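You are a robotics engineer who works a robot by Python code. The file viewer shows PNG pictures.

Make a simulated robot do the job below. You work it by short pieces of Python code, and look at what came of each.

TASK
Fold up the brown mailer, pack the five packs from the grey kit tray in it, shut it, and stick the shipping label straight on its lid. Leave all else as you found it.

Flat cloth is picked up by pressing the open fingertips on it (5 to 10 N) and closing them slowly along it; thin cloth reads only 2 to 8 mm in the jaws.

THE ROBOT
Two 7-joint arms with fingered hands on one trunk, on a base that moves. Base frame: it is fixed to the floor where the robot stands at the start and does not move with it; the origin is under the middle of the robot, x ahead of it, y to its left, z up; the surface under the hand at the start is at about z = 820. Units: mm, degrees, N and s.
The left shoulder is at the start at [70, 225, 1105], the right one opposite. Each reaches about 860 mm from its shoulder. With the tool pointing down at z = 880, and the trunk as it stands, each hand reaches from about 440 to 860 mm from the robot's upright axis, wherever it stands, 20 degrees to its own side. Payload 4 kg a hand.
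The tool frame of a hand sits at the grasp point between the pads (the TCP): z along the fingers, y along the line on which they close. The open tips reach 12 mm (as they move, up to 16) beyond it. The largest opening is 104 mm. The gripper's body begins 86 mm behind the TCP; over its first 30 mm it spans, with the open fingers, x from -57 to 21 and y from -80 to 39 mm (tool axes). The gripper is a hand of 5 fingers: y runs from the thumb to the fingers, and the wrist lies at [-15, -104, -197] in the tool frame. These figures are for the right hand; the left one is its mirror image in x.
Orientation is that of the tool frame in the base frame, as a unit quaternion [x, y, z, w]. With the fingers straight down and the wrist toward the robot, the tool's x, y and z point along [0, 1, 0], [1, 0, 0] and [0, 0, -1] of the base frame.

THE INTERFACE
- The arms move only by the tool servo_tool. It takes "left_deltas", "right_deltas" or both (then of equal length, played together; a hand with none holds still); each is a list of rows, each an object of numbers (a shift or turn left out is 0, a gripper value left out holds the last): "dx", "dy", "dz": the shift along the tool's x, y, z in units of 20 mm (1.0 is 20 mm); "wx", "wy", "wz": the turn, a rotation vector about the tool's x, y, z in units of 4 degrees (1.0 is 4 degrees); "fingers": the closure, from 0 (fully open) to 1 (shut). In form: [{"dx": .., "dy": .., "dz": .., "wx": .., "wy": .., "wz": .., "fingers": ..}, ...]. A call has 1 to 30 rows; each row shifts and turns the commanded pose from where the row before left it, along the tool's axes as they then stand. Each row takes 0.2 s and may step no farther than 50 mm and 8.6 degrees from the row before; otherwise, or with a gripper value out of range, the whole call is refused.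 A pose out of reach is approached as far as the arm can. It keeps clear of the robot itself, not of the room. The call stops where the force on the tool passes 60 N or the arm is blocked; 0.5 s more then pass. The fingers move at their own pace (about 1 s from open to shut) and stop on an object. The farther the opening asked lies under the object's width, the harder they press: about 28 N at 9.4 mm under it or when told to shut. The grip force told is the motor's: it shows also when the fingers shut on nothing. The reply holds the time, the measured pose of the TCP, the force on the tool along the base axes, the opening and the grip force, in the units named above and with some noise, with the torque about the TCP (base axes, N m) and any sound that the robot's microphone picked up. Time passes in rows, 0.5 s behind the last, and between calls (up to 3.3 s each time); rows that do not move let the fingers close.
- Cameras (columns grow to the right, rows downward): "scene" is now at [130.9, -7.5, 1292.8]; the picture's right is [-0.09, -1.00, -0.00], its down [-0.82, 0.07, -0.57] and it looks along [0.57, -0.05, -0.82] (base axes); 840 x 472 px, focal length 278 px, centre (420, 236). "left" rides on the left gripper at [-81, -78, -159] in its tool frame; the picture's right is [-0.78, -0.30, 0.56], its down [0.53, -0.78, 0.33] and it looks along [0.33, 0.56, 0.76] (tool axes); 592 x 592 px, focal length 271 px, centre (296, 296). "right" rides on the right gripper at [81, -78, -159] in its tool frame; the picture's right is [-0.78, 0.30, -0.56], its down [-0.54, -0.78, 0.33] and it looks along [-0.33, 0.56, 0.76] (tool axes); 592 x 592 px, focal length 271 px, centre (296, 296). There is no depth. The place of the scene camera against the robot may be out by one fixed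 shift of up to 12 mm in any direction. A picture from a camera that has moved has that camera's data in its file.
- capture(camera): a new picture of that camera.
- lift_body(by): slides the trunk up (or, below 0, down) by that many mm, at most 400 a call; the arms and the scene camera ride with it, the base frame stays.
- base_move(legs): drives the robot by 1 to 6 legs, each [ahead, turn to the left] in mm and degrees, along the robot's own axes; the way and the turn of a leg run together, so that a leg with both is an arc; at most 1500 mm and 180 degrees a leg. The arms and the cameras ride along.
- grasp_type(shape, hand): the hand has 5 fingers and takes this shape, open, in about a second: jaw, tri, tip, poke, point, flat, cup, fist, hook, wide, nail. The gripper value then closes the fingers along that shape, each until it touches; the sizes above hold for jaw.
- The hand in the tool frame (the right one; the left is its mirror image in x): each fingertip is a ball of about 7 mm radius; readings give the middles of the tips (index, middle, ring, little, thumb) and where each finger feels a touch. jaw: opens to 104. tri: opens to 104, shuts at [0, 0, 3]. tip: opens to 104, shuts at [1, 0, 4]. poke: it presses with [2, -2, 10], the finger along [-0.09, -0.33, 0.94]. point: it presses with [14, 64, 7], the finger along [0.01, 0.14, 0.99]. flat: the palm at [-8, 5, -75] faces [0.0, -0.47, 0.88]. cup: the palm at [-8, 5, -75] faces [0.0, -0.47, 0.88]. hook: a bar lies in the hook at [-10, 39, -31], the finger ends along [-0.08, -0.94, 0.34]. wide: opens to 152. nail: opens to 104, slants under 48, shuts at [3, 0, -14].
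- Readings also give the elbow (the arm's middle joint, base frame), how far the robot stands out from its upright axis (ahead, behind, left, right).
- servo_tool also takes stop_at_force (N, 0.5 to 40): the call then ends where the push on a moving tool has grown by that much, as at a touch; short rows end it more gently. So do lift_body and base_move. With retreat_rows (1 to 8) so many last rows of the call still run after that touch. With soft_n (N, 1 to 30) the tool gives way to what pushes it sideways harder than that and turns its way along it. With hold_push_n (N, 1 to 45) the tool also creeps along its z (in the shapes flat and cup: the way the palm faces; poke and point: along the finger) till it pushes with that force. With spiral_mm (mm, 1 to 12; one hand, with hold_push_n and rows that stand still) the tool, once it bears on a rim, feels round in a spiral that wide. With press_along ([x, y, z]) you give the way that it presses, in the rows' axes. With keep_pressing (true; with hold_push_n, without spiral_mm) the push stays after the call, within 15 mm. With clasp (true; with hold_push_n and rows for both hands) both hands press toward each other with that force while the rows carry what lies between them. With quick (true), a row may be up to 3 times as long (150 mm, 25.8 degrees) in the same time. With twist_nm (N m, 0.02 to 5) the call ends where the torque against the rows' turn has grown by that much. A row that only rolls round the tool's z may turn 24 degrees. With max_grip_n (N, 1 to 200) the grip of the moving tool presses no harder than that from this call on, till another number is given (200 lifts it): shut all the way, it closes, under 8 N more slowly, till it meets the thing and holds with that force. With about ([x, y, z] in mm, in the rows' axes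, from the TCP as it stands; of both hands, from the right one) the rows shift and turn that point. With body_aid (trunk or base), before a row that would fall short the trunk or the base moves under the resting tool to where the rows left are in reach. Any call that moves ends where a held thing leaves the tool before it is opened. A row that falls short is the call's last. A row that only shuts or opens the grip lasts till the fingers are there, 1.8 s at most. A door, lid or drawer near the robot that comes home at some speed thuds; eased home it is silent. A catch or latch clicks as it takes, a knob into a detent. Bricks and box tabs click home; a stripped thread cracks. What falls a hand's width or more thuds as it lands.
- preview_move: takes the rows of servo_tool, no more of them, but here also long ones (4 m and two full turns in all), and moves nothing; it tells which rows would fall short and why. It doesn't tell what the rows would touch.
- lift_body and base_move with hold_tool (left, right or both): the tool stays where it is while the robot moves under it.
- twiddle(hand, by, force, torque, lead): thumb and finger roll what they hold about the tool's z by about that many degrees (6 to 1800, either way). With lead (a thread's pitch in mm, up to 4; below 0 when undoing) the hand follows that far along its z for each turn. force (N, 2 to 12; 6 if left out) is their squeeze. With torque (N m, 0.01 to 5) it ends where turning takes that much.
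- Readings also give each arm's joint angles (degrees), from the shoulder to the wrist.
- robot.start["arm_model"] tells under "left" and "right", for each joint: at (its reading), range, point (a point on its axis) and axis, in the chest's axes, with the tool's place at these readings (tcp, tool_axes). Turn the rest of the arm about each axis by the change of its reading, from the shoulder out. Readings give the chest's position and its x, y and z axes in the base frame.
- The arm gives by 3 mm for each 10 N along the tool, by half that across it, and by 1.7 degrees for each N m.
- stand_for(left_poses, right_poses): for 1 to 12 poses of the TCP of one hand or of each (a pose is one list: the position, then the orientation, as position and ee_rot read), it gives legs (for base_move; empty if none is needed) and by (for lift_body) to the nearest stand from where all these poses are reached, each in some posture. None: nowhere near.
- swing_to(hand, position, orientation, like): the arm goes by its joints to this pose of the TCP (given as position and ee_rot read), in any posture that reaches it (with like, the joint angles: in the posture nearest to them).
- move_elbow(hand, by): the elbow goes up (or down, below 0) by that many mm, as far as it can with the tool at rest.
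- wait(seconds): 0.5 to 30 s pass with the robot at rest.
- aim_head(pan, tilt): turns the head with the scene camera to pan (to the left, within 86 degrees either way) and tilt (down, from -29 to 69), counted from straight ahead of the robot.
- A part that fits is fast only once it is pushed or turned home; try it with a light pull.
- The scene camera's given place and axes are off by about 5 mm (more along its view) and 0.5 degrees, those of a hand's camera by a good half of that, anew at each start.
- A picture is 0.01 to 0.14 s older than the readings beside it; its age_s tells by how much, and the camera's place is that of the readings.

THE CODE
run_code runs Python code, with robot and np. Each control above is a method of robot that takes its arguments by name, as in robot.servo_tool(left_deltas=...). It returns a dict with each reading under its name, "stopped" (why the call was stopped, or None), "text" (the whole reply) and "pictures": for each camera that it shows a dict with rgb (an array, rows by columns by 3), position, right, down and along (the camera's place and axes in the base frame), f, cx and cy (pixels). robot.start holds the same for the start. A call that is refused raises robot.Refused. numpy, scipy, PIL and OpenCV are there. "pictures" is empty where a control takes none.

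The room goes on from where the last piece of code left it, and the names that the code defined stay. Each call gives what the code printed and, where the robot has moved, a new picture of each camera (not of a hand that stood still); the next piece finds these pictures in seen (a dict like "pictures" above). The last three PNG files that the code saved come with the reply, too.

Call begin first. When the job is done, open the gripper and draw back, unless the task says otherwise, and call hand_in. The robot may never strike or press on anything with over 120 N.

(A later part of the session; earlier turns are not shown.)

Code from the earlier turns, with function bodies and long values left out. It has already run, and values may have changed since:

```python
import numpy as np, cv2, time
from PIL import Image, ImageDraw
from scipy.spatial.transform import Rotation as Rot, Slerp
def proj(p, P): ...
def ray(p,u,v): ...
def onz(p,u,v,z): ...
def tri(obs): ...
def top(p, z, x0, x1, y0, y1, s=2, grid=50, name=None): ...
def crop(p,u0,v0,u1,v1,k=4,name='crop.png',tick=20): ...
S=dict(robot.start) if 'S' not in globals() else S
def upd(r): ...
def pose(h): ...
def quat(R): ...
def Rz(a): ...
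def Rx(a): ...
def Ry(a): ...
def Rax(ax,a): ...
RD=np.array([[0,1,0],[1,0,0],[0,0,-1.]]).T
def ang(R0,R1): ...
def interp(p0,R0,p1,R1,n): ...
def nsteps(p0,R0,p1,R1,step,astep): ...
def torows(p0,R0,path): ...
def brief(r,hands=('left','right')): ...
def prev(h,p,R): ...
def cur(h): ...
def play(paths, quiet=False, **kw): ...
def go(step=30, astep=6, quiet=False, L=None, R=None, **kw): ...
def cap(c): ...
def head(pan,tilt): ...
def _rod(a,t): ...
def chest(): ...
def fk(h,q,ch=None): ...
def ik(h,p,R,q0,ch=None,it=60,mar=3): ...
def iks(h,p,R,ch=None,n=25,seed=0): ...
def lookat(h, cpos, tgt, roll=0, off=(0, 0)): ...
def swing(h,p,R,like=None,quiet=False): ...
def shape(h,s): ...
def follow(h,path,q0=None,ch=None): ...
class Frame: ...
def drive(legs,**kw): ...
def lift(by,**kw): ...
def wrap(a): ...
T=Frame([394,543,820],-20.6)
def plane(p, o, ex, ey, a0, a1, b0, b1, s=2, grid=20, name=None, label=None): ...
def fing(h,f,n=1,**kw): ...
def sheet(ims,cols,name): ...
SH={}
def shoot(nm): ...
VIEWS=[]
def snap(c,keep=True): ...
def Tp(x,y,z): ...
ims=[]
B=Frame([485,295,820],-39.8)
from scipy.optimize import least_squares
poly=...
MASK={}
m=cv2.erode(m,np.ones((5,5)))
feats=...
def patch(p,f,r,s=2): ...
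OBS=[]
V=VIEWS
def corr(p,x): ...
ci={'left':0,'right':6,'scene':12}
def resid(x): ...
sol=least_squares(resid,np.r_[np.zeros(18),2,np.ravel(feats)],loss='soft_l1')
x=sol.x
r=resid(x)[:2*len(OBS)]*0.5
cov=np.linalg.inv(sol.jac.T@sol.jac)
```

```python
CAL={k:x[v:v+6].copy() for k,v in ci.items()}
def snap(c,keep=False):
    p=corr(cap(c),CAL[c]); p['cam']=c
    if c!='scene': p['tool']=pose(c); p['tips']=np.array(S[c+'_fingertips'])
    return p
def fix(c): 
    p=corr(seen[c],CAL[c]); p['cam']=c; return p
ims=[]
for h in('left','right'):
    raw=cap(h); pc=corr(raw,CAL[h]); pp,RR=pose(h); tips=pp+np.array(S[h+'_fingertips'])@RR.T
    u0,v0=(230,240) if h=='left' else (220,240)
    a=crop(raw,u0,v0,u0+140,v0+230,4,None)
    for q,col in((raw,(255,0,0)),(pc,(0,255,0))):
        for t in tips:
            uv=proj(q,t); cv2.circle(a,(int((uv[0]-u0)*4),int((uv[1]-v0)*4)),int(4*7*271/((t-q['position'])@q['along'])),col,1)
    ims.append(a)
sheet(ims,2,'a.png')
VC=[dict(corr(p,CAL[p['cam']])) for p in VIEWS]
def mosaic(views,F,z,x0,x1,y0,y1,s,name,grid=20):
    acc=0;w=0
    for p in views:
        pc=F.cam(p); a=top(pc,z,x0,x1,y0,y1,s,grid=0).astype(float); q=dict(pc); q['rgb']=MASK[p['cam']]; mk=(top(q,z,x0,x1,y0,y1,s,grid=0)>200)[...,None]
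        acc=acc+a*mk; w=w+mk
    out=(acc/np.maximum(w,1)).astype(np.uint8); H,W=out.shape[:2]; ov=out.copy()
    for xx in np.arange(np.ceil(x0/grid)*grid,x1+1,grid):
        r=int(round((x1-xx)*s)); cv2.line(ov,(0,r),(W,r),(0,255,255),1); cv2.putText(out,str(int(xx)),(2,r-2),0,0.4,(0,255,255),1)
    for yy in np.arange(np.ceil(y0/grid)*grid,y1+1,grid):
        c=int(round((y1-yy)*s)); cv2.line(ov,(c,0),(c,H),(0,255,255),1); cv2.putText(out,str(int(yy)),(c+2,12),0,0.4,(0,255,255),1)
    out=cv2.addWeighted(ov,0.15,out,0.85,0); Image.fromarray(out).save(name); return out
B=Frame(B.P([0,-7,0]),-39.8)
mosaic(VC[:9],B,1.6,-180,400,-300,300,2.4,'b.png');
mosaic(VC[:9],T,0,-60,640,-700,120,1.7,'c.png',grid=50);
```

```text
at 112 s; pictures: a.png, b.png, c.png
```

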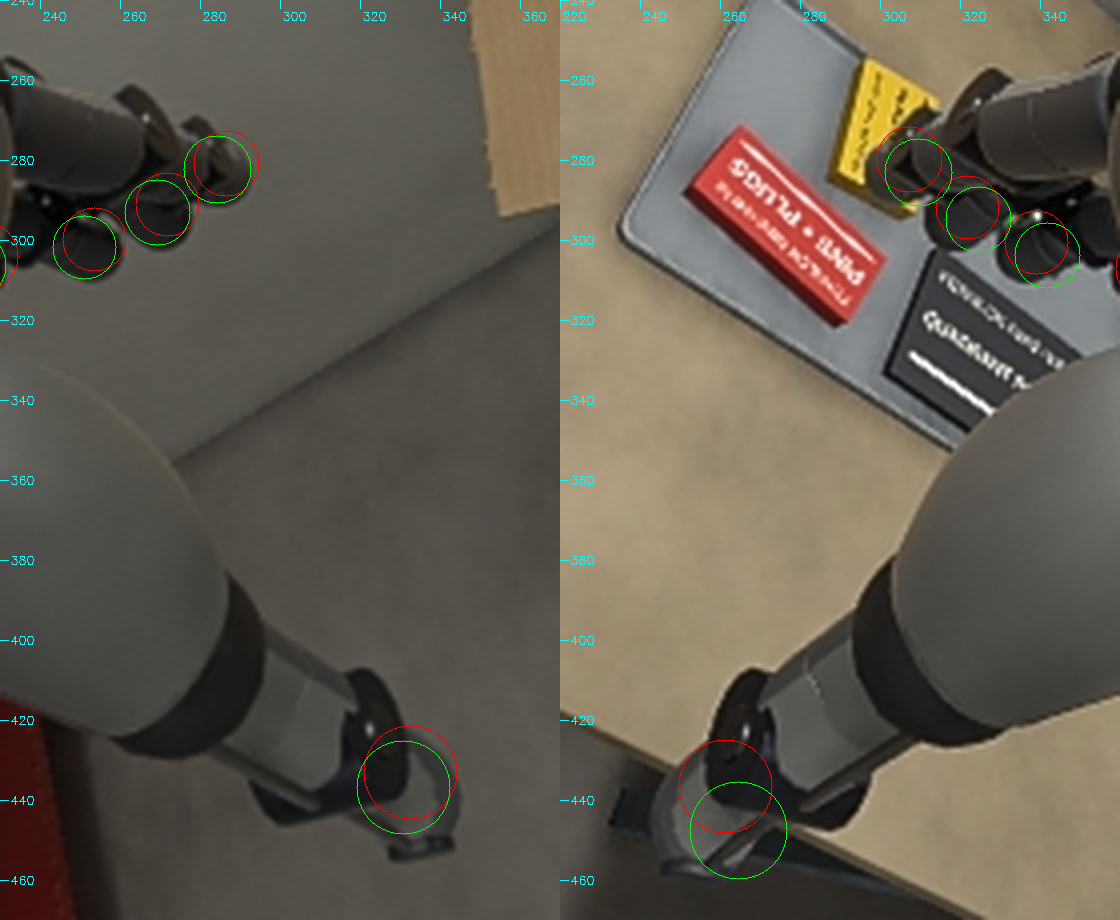

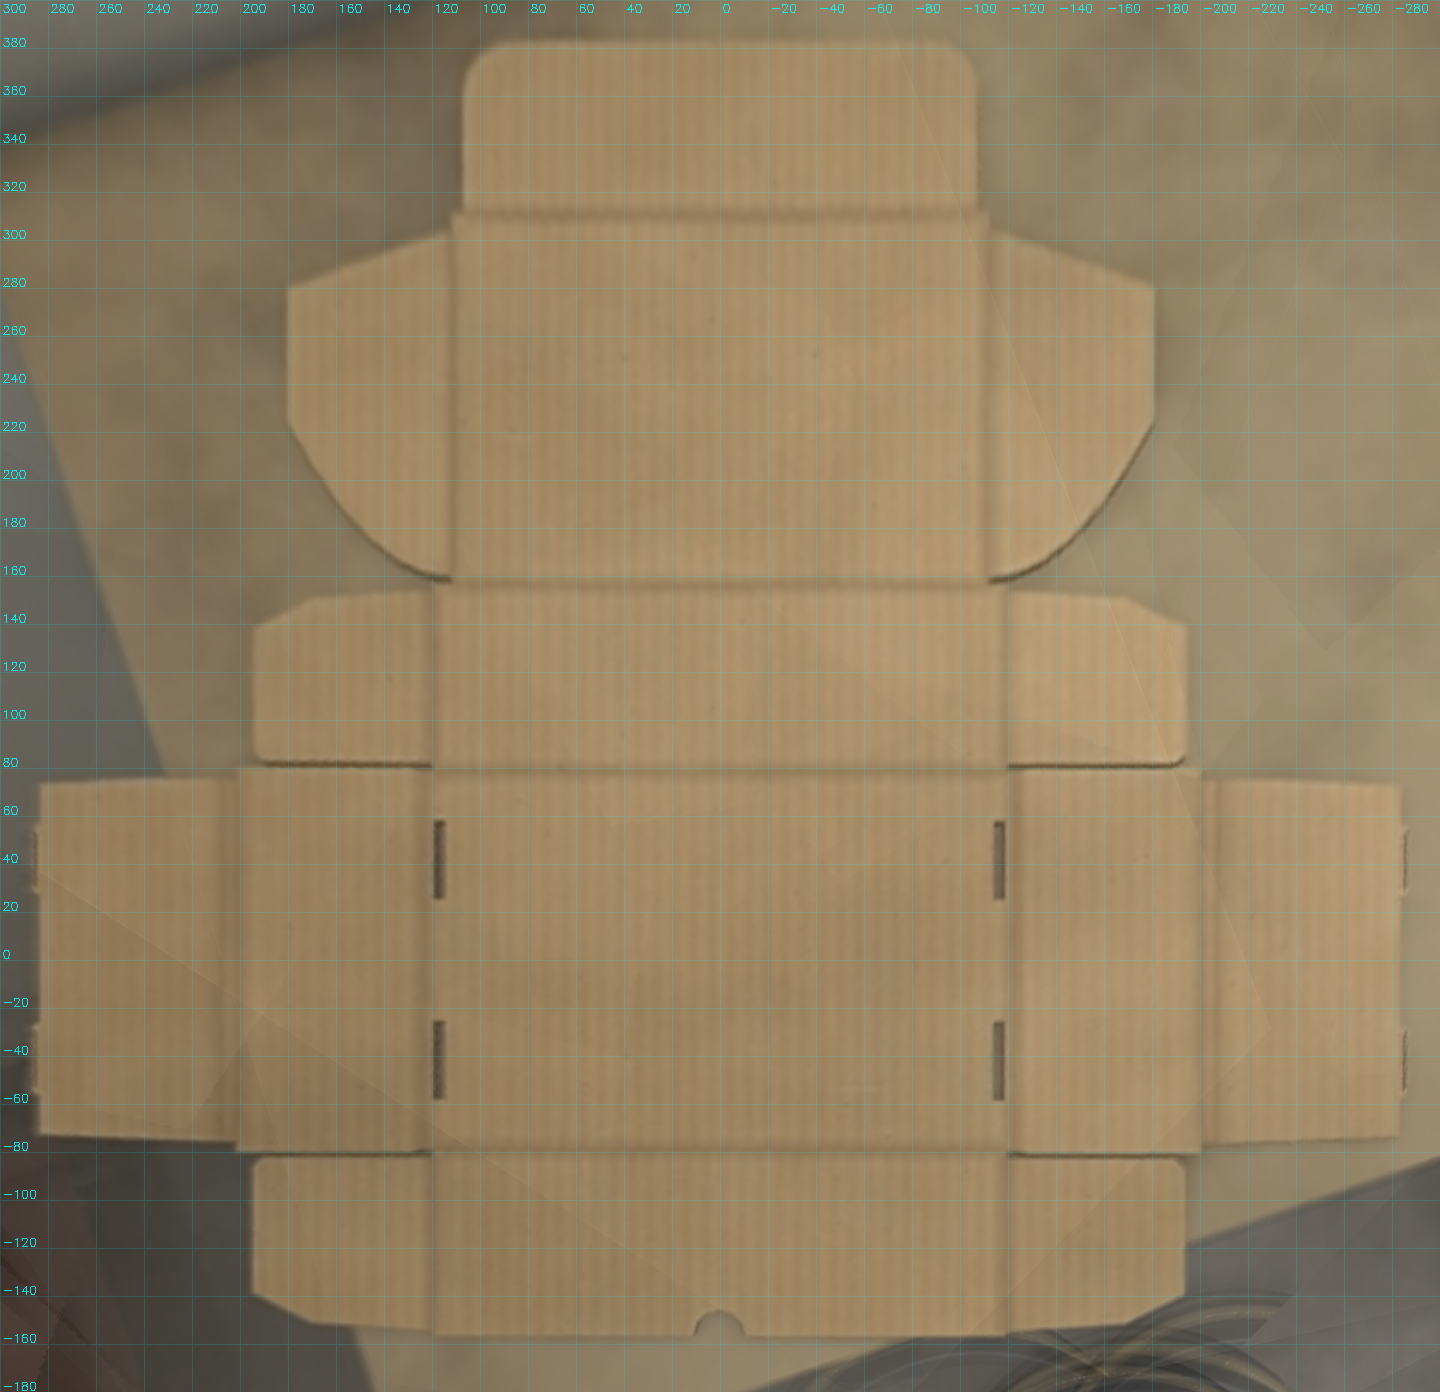

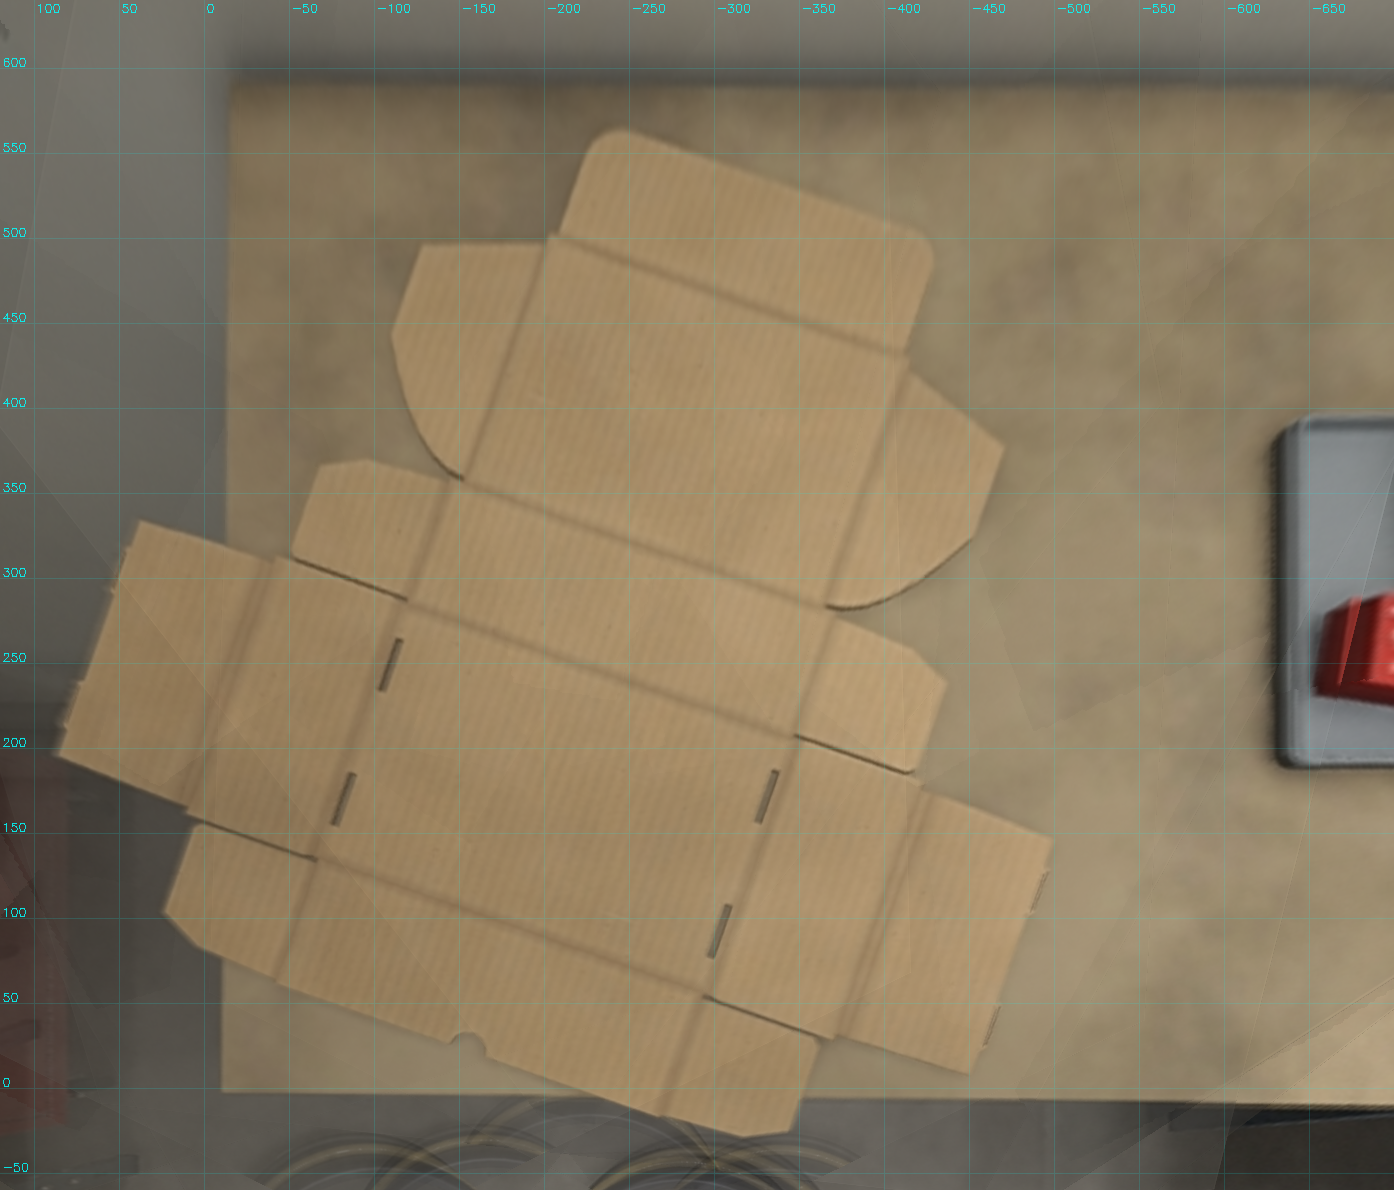

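```python
T=Frame(T.P([-2,-10,0]),-21.1)
lib7 = r'''
def _hinge(p,ax,a):
    R=Rax(ax,a); p=np.array([p[0],p[1],0.]); M=np.eye(4); M[:3,:3]=R; M[:3,3]=p-R@p; return M
def _m(P,s): return [(x,s*y) for x,y in P]
EAR=[(82,119.5),(82,190),(86,194),(139,194),(151,170),(155,119.5)]
WING=[(158.5,111.5),(161,124),(169,138),(183,152),(200,164),(224,180),(280,180),(304,111.5)]
PAN={'floor':(None,None,None,None,[(-79.5,-122.5),(-79.5,122.5),(79.5,122.5),(79.5,-122.5)]),
 'f':('floor','f',(-79.5,0),(0,1,0),[(-79.5,-119.5),(-79.5,119.5),(-156.5,119.5),(-156.5,-119.5)]),
 'b':('floor','b',(79.5,0),(0,-1,0),[(79.5,-119.5),(79.5,119.5),(157.5,119.5),(157.5,-119.5)]),
 'lid':('b','lid',(157.5,0),(0,-1,0),[(157.5,-111.5),(157.5,111.5),(310.5,111.5),(310.5,-111.5)]),
 'tuck':('lid','tuck',(310.5,0),(0,-1,0),[(310.5,-107),(310.5,107),(367,107),(378,102),(383,91),(383,-91),(378,-102),(367,-107)])}
for n,s in(('l',1),('r',-1)):
    PAN['ef'+n]=('f','ef'+n,(0,s*119.5),(s,0,0),_m([(-x,y) for x,y in EAR],s))
    PAN['eb'+n]=('b','eb'+n,(0,s*119.5),(s,0,0),_m(EAR,s))
    PAN['w'+n]=('lid','w'+n,(0,s*111.5),(s,0,0),_m(WING,s))
    PAN['s'+n]=('floor','s'+n,(0,s*122.5),(s,0,0),_m([(-80,122.5),(80,122.5),(80,201),(-80,201)],s))
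    PAN['r'+n]=('s'+n,'r'+n,(0,s*201),(s,0,0),_m([(-77,201),(77,201),(77,207.5),(-77,207.5)],s))
    PAN['i'+n]=('r'+n,'i'+n,(0,s*207.5),(s,0,0),_m([(-76.5,207.5),(76.5,207.5),(73.5,283),(-73.5,283)],s))
def boxM(A):
    M={'floor':np.eye(4)}; M['floor'][2,3]=0.8
    for k,(par,an,p,ax,poly) in PAN.items():
        if par: M[k]=M[par]@_hinge(p,ax,A.get(an,0))
    return M
def bpt(A,k,x,y,z=0):
    return (boxM(A)[k]@np.array([x,y,z,1.]))[:3]
def boxpolys(A):
    M=boxM(A); return {k:(np.c_[np.array(v[4]),np.zeros(len(v[4])),np.ones(len(v[4]))]@M[k].T)[:,:3] for k,v in PAN.items()}
def _pd(Q,poly):
    P=np.array(poly,float); a=P; b=np.roll(P,-1,0); e=b-a
    d=Q[:,None,:2]-a[None]; t=np.clip((d*e).sum(-1)/(e*e).sum(-1),0,1); dd=np.linalg.norm(d-t[...,None]*e,axis=-1).min(1)
    cr=e[None,:,0]*d[...,1]-e[None,:,1]*d[...,0]; ins=(cr>=0).all(1)|(cr<=0).all(1)
    return np.hypot(np.where(ins,0,dd),Q[:,2])
TIPS={'jaw':[[6,59,3],[-11,59,4],[-28,60,0],[-43,57,-19],[0,-60,2]],'shut':[[6,7,4],[-11,7,4],[-27,8,0],[-42,10,-12],[0,-8,3]],
 'poke':[[1.4,2,4.4],[-9,-4,-44],[-24,-7,-49],[-38,-7,-57],[12,1,-38]],'point':[[13.6,65,0],[-9.5,-8,-52],[-25,-11,-57],[-38,-11,-62],[19,33,-28]],
 'flat':[[12,94,-23],[-11,102,-16],[-32,88,-15],[-55,66,-28],[42,57,-47]],'hook':[[8.5,35,-15],[-9.5,41,-8],[-29,33,-15],[-47,26,-29],[47,51,-43]]}
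THUMB={'jaw':[[5,-38,-48],[2,-52,-14]],'shut':[[5,-24,-47],[2,-13,-14]],'poke':[[12,-35,-48],[12,-10,-22]],'point':[[16,-8,-55],[18,17,-30]],'flat':[[28,8,-65],[38,40,-50]],'hook':[[30,10,-72],[42,36,-52]]}
MCP=np.array([[10,30,-80],[-10,32,-79],[-30,26,-80],[-47,17,-85.]]); FL=[(47,27,19),(48,29,20),(46,27,19),(40,24,18)]
def tipsof(h,sh):
    if isinstance(sh,str): t=np.array(TIPS[sh],float); th=np.array(THUMB[sh],float)
    else:
        t=np.array(TIPS['jaw'])*(1-sh)+np.array(TIPS['shut'])*sh; th=np.array(THUMB['jaw'])*(1-sh)+np.array(THUMB['shut'])*sh
    m=np.array([1 if h=='right' else -1,1,1]); return t*m,th*m
_HC={}
def handpts(h,sh):
    key=(h,sh if isinstance(sh,str) else round(sh,2))
    if key in _HC: return _HC[key]
    t,th=tipsof('right',sh); C=[('wrist',[-15,-104,-197],[-15,-104,-197],46),('cuff',[-15,-80,-165],[-15,-62,-141],34),('cam',[86,-86,-170],[92,-92,-180],27),('cam',[15,-68,-150],[80,-85,-170],9)]
    for i,bx in enumerate((0,-12,-22,-32)): C.append(('palm',[bx,-42,-114],MCP[i]*.75+.25*np.array([bx,-42,-114]),15)); C.append(('palm',MCP[i],MCP[i]*.7+.3*np.array([bx,-42,-114]),10))
    for i,nm in enumerate(('index','middle','ring','little')):
        d=t[i]-MCP[i]; L=np.hypot(d[1],d[2]); l1,l2,l3=FL[i]
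        a=np.radians(np.linspace(0,115,116)); z=l1+l2*np.exp(1j*a)+l3*np.exp(1.6j*a); k=np.argmin(abs(abs(z)-L))
        rot=(d[2]-1j*d[1])/z[k]; J=[0,l1*rot,(l1+l2*np.exp(1j*a[k]))*rot,z[k]*rot]
        J=[MCP[i]+[d[0]*f,-np.imag(j),np.real(j)] for j,f in zip(J,(0,.5,.8,1))]
        C+=[(nm+'1',J[0],J[1],8.5),(nm+'2',J[1],J[2],7.5),(nm+'3',J[2],J[3],7),(nm+'T',J[3],J[3],7.01)]
    C+=[('thumb1',[8,-27,-88],th[0]*.75+.25*np.array([8,-27,-88]),15),('thumb2',th[0],th[1],8.5),('thumb3',th[1],t[4],7.5),('thumbT',t[4],t[4],7.51)]
    P=[];Rr=[];N=[]
    for nm,a,b,r in C:
        a=np.array(a,float);b=np.array(b,float); n=max(1,int(np.linalg.norm(b-a)/5)+1)
        for f in (np.linspace(0,1,n) if n>1 else [0]): P.append(a+(b-a)*f); Rr.append(r); N.append(nm)
    P=np.array(P)*[1 if h=='right' else -1,1,1]; _HC[key]=(P,np.array(Rr),np.array(N)); return _HC[key]
def clear(h,sh,p,R,A,Bf=None,thr=8):
    Bf=Bf or B; P,r,N=handpts(h,sh); W=p+P@R.T; Q=Bf.ip(W); M=boxM(A); out=[]
    for k,v in PAN.items():
        L=(Q-M[k][:3,3])@M[k][:3,:3]; d=_pd(L,v[4])-r-0.8; i=d.argmin()
        if d[i]<thr: out.append((k,str(N[i]),round(d[i])))
    Q=T.ip(W); d=np.linalg.norm(np.maximum(np.maximum(np.array([0,-1270,-32])-Q,Q-[594,0,0]),0),axis=1)-r; i=d.argmin()
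    if d[i]<thr: out.append(('table',str(N[i]),round(d[i])))
    d=594-Q[:,0]-r; i=d.argmin()
    if d[i]<30: out.append(('WALL',str(N[i]),round(d[i])))
    return out
def handhand(a,b):
    W=[]
    for h,sh,p,R in (a,b):
        P,r,N=handpts(h,sh); W.append((p+P@R.T,r,N))
    d=np.linalg.norm(W[0][0][:,None]-W[1][0][None],axis=-1)-W[0][1][:,None]-W[1][1][None]; i,j=np.unravel_index(d.argmin(),d.shape)
    return round(d[i,j]),str(W[0][2][i]),str(W[1][2][j])
def overlay(p,A,Bf=None,k=2,box=None,name=None,hands=(),only=None):
    Bf=Bf or B; H,W=p['rgb'].shape[:2]; pl=boxpolys(A); pc=Bf.cam(p)
    if box is None:
        al=np.vstack(list(pl.values())); al=al[(al-pc['position'])@pc['along']>20]; uv=proj(pc,al); box=(int(max(0,uv[:,0].min()-20)),int(max(0,uv[:,1].min()-20)),int(min(W,uv[:,0].max()+20)),int(min(H,uv[:,1].max()+20)))
    a=crop(p,*box,k,None)
    for nm,P in pl.items():
        if only and nm not in only: continue
        if ((P-pc['position'])@pc['along']).min()<15: continue
        uv=(proj(pc,P)-box[:2])*k; cv2.polylines(a,[np.int32(uv*8)],True,(0,255,0),1,cv2.LINE_AA,3)
    for h,sh,pp,RR in hands:
        P,r,N=handpts(h,sh); Wp=pp+P@RR.T; z=(Wp-p['position'])@p['along']; uv=(proj(p,Wp)-box[:2])*k
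        for i in range(0,len(P),2):
            if z[i]>30: cv2.circle(a,(int(uv[i,0]),int(uv[i,1])),int(r[i]*p['f']/z[i]*k),(255,0,255),1)
    if name: Image.fromarray(a).save(name)
    return a
def chest_at(X,Y,hd,z):
    return T.P([X,Y,z-820]),Rz(T.yaw+hd)
'''
open('lib7.py','w').write(lib7); exec(lib7)
A={}
print(T.ip(B.o),B.yaw-T.yaw)
ims=[]
for nm,sh in(('jaw','jaw'),('jaw1','shut'),('point','point'),('poke','poke')):
    pc,ps,pp,RR,_=SH[nm]; ims.append(overlay(corr(pc,CAL['left']),A,k=2.6,box=(280,20,560,300),hands=[('right',sh,pp,RR)],only=['x']))
sheet(ims,2,'a.png')
overlay(fix('scene'),A,k=4,name='b.png');
```

```text
[ 173.8 -195.2    0. ] -18.699999999999996
at 112 s; pictures: a.png, b.png
```

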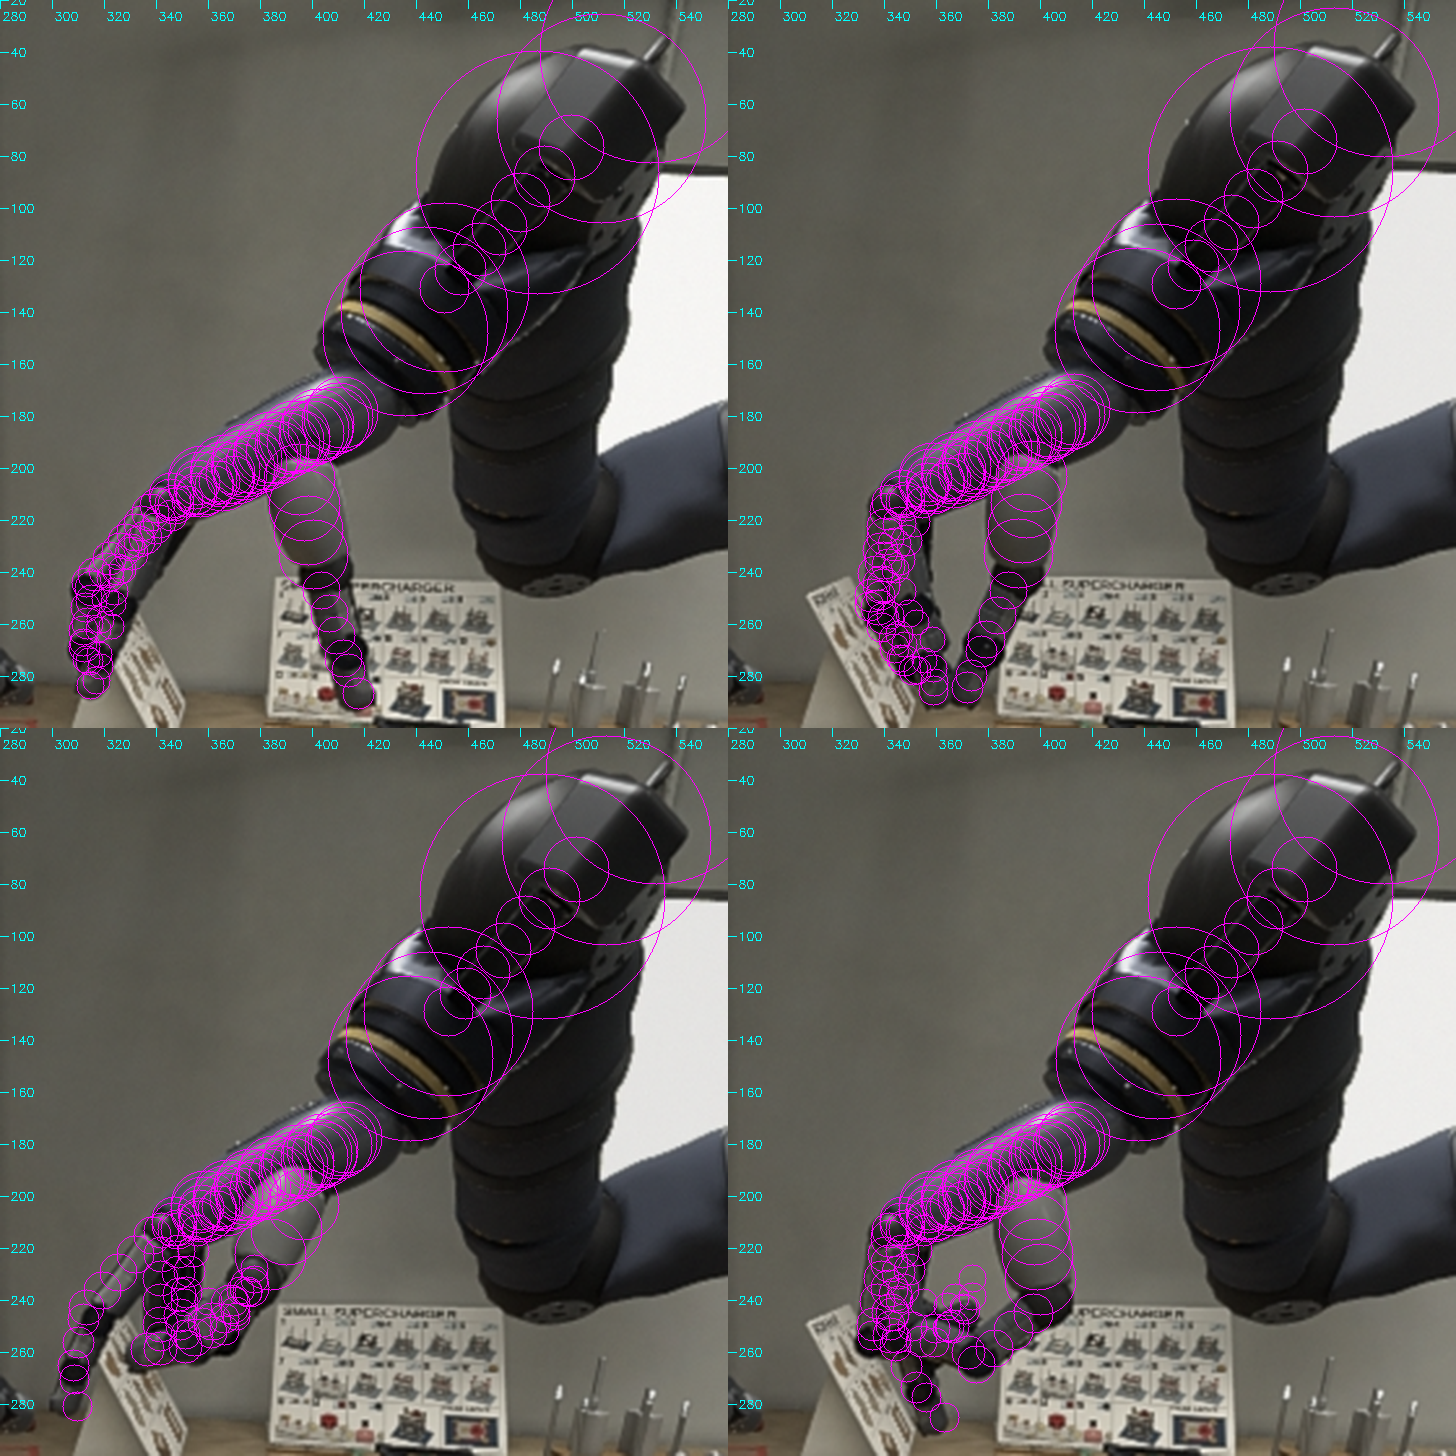

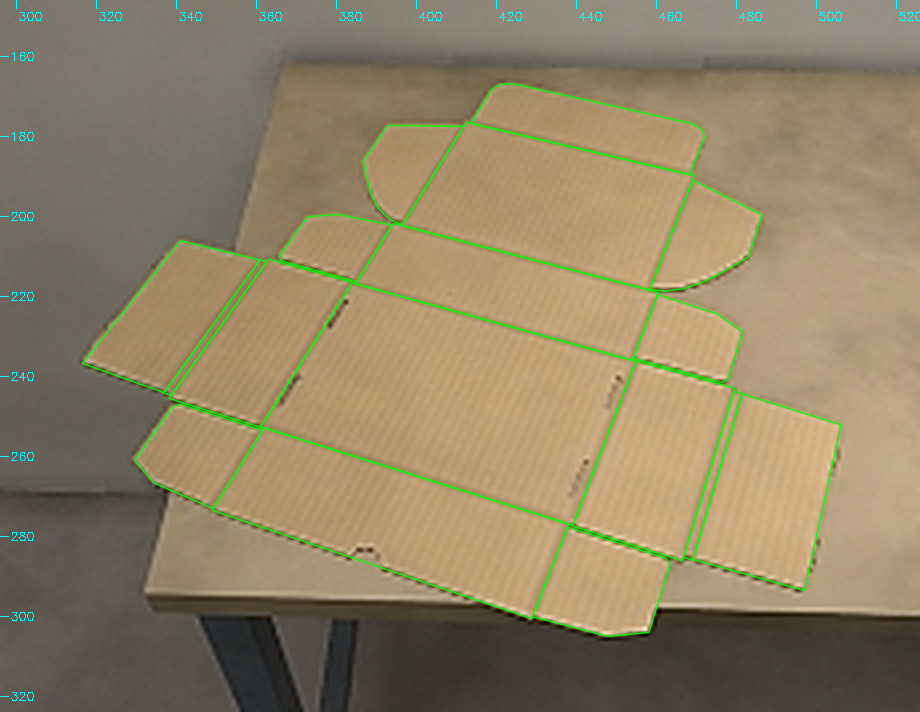

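```python
lib8 = r'''
def PT(yaw,pitch,roll=0): return Rz(yaw)@Ry(pitch)@Rx(roll)@Ry(-62)@RD
def JW(yaw,pitch=0,roll=0): return Rz(yaw)@Ry(-pitch)@Rx(roll)@RD   # pitch>0: fingers point forward
def tippose(h,sh,tip,R,F=None,i=0):
    F=F or B; t=tipsof(h,sh)[0][i]; Rw=F.M(R); return F.P(tip)-Rw@t,Rw
def tipsW(h,F=None):
    p,R=pose(h); W=p+np.array(S[h+'_fingertips'])@R.T
    return W if F is None else F.ip(W)
def best(h,p,R,ch=None,n=12):
    s=[a for a in iks(h,p,R,ch,n=n)]
    if not s: return None
    cp,cR=ch if ch is not None else chest(); sg=1 if h=='left' else -1
    s=[a for a in s if sg*((a[2][3]-cp)@cR)[1]>170]
    if not s: return None
    a=s[0]; return round(a[0]),np.round(a[1]).astype(int).tolist(),'el',np.round(T.ip(a[2][3])).astype(int).tolist()
def status():
    x,y,hd=S['robot x, y, heading']; print('robot T',T.ip([x,y,820])[:2],round(hd-T.yaw,1),'chest z',S['chest position'][2])
    for h in('left','right'): print(' ',h,'T',T.ip(pose(h)[0]),'q',S[h+'_joint angles'],'el',T.ip(S[h+'_elbow']),S[h+'_shape'])
'''
open('lib8.py','w').write(lib8); exec(lib8)
Bt=Frame(T.P([92,-88,0]),T.yaw)
def fpath(th,Y=20,r=56): 
    t=np.radians(th); return np.array([-79.5-r*np.cos(t)-8*np.sin(t),Y,r*np.sin(t)-8*np.cos(t)])
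for st in [(-430,-130,0,1230),(-400,-150,0,1200),(-400,-100,0,1150)]:
    ch=chest_at(*st); print(st)
    print(' hold0',best('right',B.P([10,0,12]),B.M(JW(75)),ch)); print(' hold',best('right',Bt.P([10,0,12]),Bt.M(JW(75)),ch))
    for th,pi in((-20,0),(60,10),(130,25)):
        p,R=tippose('left','point',fpath(th),PT(-35,pi),Bt); print(' ',th,best('left',p,R,ch),clear('left','point',p,R,dict(f=max(0,th)),Bt))
print(clear('right','jaw',Bt.P([10,0,12]),Bt.M(JW(75)),dict(f=130),Bt,thr=30))
```

```text
(-430, -130, 0, 1230)
 hold0 (45, [48, 22, -54, 72, 63, -58, -24], 'el', [-121, -466, 211])
 hold (37, [45, 14, -56, 79, 60, -64, -29], 'el', [-124, -418, 188])
  -20 (27, [-24, 4, -4, 82, -38, 51, 34], 'el', [-477, 117, 102]) [('f', 'index1', 1)]
  60 (35, [2, 51, -66, 109, -106, -38, 136], 'el', [-346, 341, 189]) [('f', 'indexT', 1)]
  130 (28, [-15, 30, -22, 116, 35, -16, -15], 'el', [-419, 254, 126]) [('f', 'indexT', 0)]
(-400, -150, 0, 1200)
 hold0 (46, [46, 23, -52, 83, 57, -63, -15], 'el', [-99, -492, 175])
 hold (38, [47, 15, -61, 88, 59, -65, -19], 'el', [-86, -446, 169])
  -20 (33, [-31, 10, -6, 92, -32, 48, 33], 'el', [-483, 131, 92]) [('f', 'index1', 1)]
  60 (26, [-34, 34, -20, 118, 3, 16, 11], 'el', [-469, 254, 139]) [('f', 'indexT', 1)]
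  130 (19, [2, 59, -53, 125, -48, -23, 88], 'el', [-312, 349, 196]) [('f', 'indexT', 0)]
(-400, -100, 0, 1150)
 hold0 (48, [49, 31, -49, 89, 64, -67, -16], 'el', [-102, -482, 150])
 hold (41, [46, 21, -52, 97, 62, -74, -20], 'el', [-96, -426, 120])
  -20 (33, [3, 46, -75, 104, -116, -52, 139], 'el', [-314, 347, 86]) [('f', 'index1', 1)]
  60 (16, [-33, 29, -23, 128, -1, 3, 10], 'el', [-474, 276, 74]) [('f', 'indexT', 1)]
  130 (11, [-23, 12, -12, 133, 34, -38, -27], 'el', [-436, 191, 24]) [('f', 'indexT', 0)]
[('floor', 'middleT', -1), ('f', 'thumb1', 12), ('b', 'ringT', 21), ('table', 'middleT', 1)]
at 112 s; pictures: none, as the robot has not moved
```

```python
lib9 = r'''
def goto(X,Y,hd,back=None,**kw):
    x,y,h0=S['robot x, y, heading']; tg=T.P([X,Y,0])[:2]; d=tg-[x,y]; L=np.linalg.norm(d); hd=hd+T.yaw
    if L<8: legs=[[0,wrap(hd-h0)]]
    else:
        b=np.degrees(np.arctan2(d[1],d[0])); c1=abs(wrap(b-h0))+abs(wrap(hd-b)); c2=abs(wrap(b+180-h0))+abs(wrap(hd-b-180))
        if back if back is not None else c2<c1: b+=180; L=-L
        legs=[[0,wrap(b-h0)],[L,0],[0,wrap(hd-b)]]
    legs=[l for l in legs if abs(l[0])>1 or abs(l[1])>0.5]
    print('legs',np.round(legs).tolist()); r=drive(legs,**kw); status(); return r
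def still(h,n=4,**kw):
    p,R=cur(h); return play({h:[(p,R)]*n},**kw)
'''
open('lib9.py','w').write(lib9); exec(lib9)
goto(-430,-150,0)
lift(-95)
go(R=(B.P([10,0,60]),B.M(JW(75)))); status()
head(0,45)
```

```text
legs [[0.0, 59.0], [119.0, 0.0], [0.0, -61.0]]
drive None [-67.5, 549.4, -19.9]
robot T [-430.9 -150.2] 1.2 chest z 1301.9
  left T [ 62.5 185.8 330.5] q [58.8, 72.9, -45.2, 120.3, 65.7, -79.2, 40.7] el [-271.4  386.7  437.8] jaw
  right T [  64.4 -526.1  320.6] q [57.4, 84.8, -49.0, 118.5, 71.6, -67.2, 35.4] el [-307.3 -701.3  471. ] jaw
lift None [-69.1, 549.7, 1206.4]
t=125.8 stop=None
  r p=[491.7, 283.6, 878.2] F=[0.2, -0.2, -0.1] T=[0.0, -0.01, -0.01] op=97.5 gf=0.1
  right joints allow a turn about the tool's z of: [160.0, -70.0]
robot T [-430.9 -150.2] 1.2 chest z 1205.8
  left T [ 63.7 187.4 234.8] q [59.6, 73.0, -45.8, 120.3, 65.9, -79.2, 40.7] el [-273.9  387.4  344.1] jaw
  right T [ 186.4 -196.8   58.2] q [59.9, 27.0, -64.5, 78.5, 69.6, -58.2, -12.7] el [ -89.3 -504.1  242.1] jaw
at 127 s; pictures: scene, right, left
```

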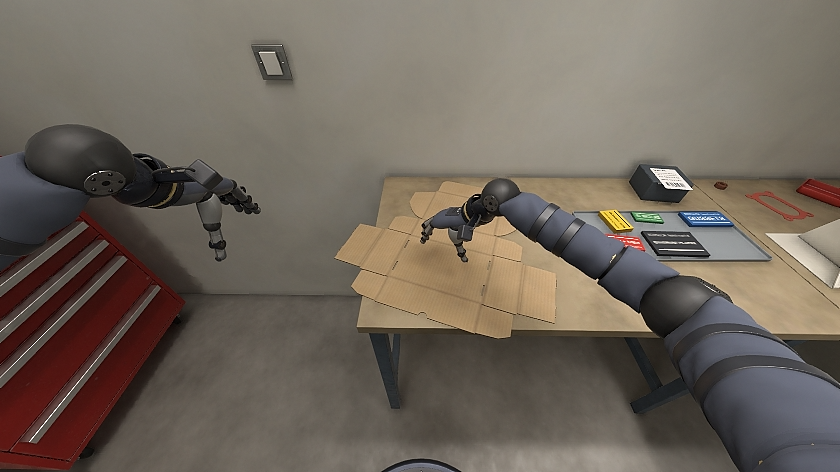

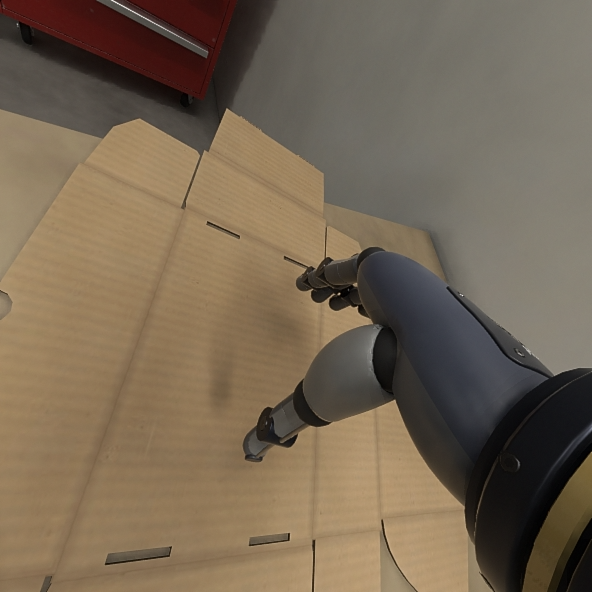

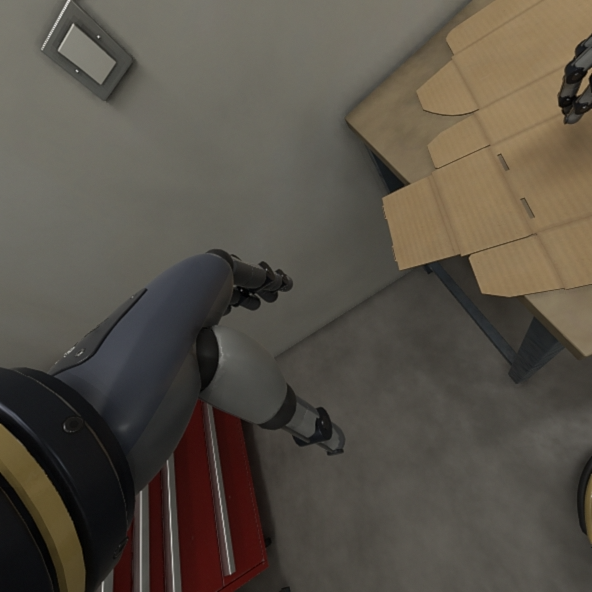

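```python
go(R=(B.P([10,0,24]),None,0.0)); still('right'); print(tipsW('right',B))
r=go(R=(B.P([10,0,4]),None),step=2,stop_at_force=3); print(tipsW('right',B))
r=still('right')
```

```text
t=129.7 stop=None
  r p=[487.1, 284.9, 841.7] F=[-0.3, 0.0, -0.4] T=[0.0, -0.01, 0.0] op=97.5 gf=0.1
  right joints allow a turn about the tool's z of: [150.0, -60.0]
t=130.6 stop=None
  r p=[487.6, 284.9, 841.4] F=[-0.2, 1.0, -0.1] T=[-0.01, -0.01, 0.02] op=97.5 gf=0.1
  left_mean force: [-0.16, 0.12, -0.28] | right_mean force: [-0.14, -0.2, 0.06] | right joints allow a turn about the tool's z of: [150.0, -60.0]
[[ 17.4  59.8  19.3]
 [ 34.2  55.4  17.8]
 [ 50.4  51.2  21.5]
 [ 65.1  43.7  39.8]
 [ -7.1 -57.8  20.2]]
t=132.6 stop=stopped in row 7 (right hand): the force on the tool changed by as much as was asked; the commanded pose now lies on the row's line, as far along as the tool got
  r p=[487.7, 283.6, 835.4] F=[0.7, 0.4, 0.7] T=[0.06, -0.07, 0.04] op=97.5 gf=0.1
  right_touch: [-, [-9.4, 63.0, 12.1], -, -, -] | right joints allow a turn about the tool's z of: [150.0, -60.0] | stopped in row 7 (right hand): the force on the tool changed by as much as was asked; the commanded pose now lies on the row's line, as far along as the tool got
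[[ 18.3  58.9  13.5]
 [ 35.1  54.5  12.1]
 [ 51.3  50.2  15.8]
 [ 65.9  42.6  34. ]
 [ -6.2 -58.7  13.9]]
t=134.2 stop=None
  r p=[488.2, 283.7, 835.1] F=[0.8, -0.9, 2.3] T=[0.04, -0.11, -0.03] op=97.6 gf=0.0
  left_mean force: [-0.34, -0.08, -0.07] | right_mean force: [0.03, 0.36, 1.0] | right_touch: [-, [-9.1, 61.5, 11.1], -, -, -] | right joints allow a turn about the tool's z of: [150.0, -60.0]
at 134 s; pictures: scene, right
```

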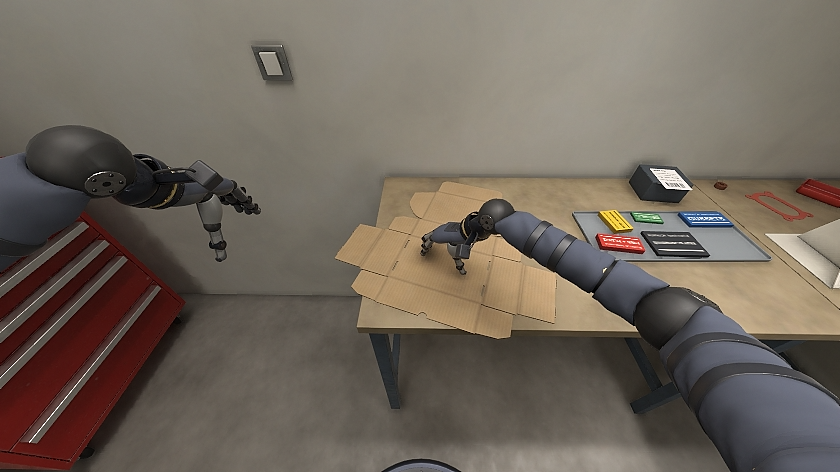

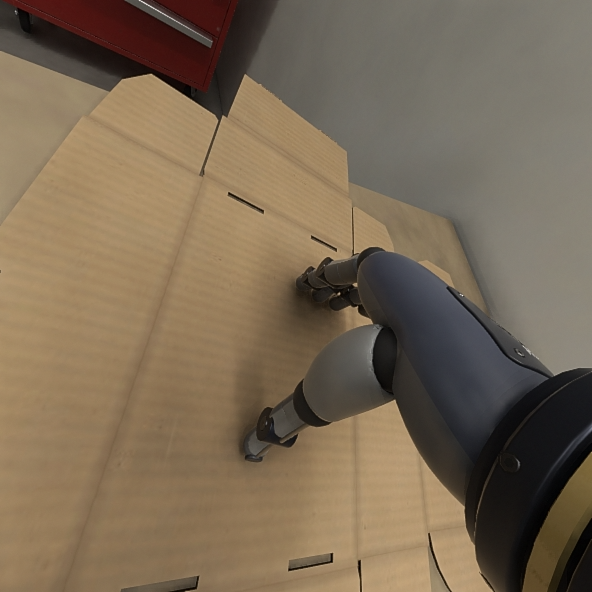

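```python
T.o[2]=821.3; B.o[2]=821.3; Bt.o[2]=821.3
r=still('right',5,hold_push_n=7); print(tipsW('right',B))
p0,R0=pose('right'); rel=B.ip(p0); relR=B.iM(R0)
path=interp(p0,R0,Bt.P(rel),Bt.M(relR),20)
r=play({'right':path},hold_push_n=7)
print(Bt.ip(pose('right')[0]),rel)
overlay(snap('scene'),A,Bt,k=4,name='a.png'); overlay(snap('right'),A,Bt,k=2,name='b.png');
```

```text
t=137.3 stop=None
  r p=[487.4, 285.4, 833.3] F=[-0.9, -0.2, 6.3] T=[0.13, -0.29, 0.01] op=97.0 gf=0.1
  left_mean force: [0.06, 0.0, 0.1] | right_mean force: [-0.43, -0.24, 5.02] | right_touch: [-, [-9.2, 61.7, 11.6], -, -, -] | right joints allow a turn about the tool's z of: [150.0, -60.0]
[[ 16.9  60.1  10.6]
 [ 33.8  55.7   9.3]
 [ 49.9  51.4  13. ]
 [ 64.4  43.7  31.3]
 [ -7.6 -57.5   9.9]]
t=141.8 stop=None
  r p=[452.3, 414.1, 831.7] F=[0.4, -3.2, 6.8] T=[0.28, -0.26, -0.13] op=97.4 gf=0.1
  right_touch: [-, [-9.9, 61.3, 9.4], -, -, -] | right joints allow a turn about the tool's z of: [130.0, -80.0]
[10.7 -1.3 10.4] [ 8.   1.2 12. ]
at 142 s; pictures: scene, right, a.png, b.png
```

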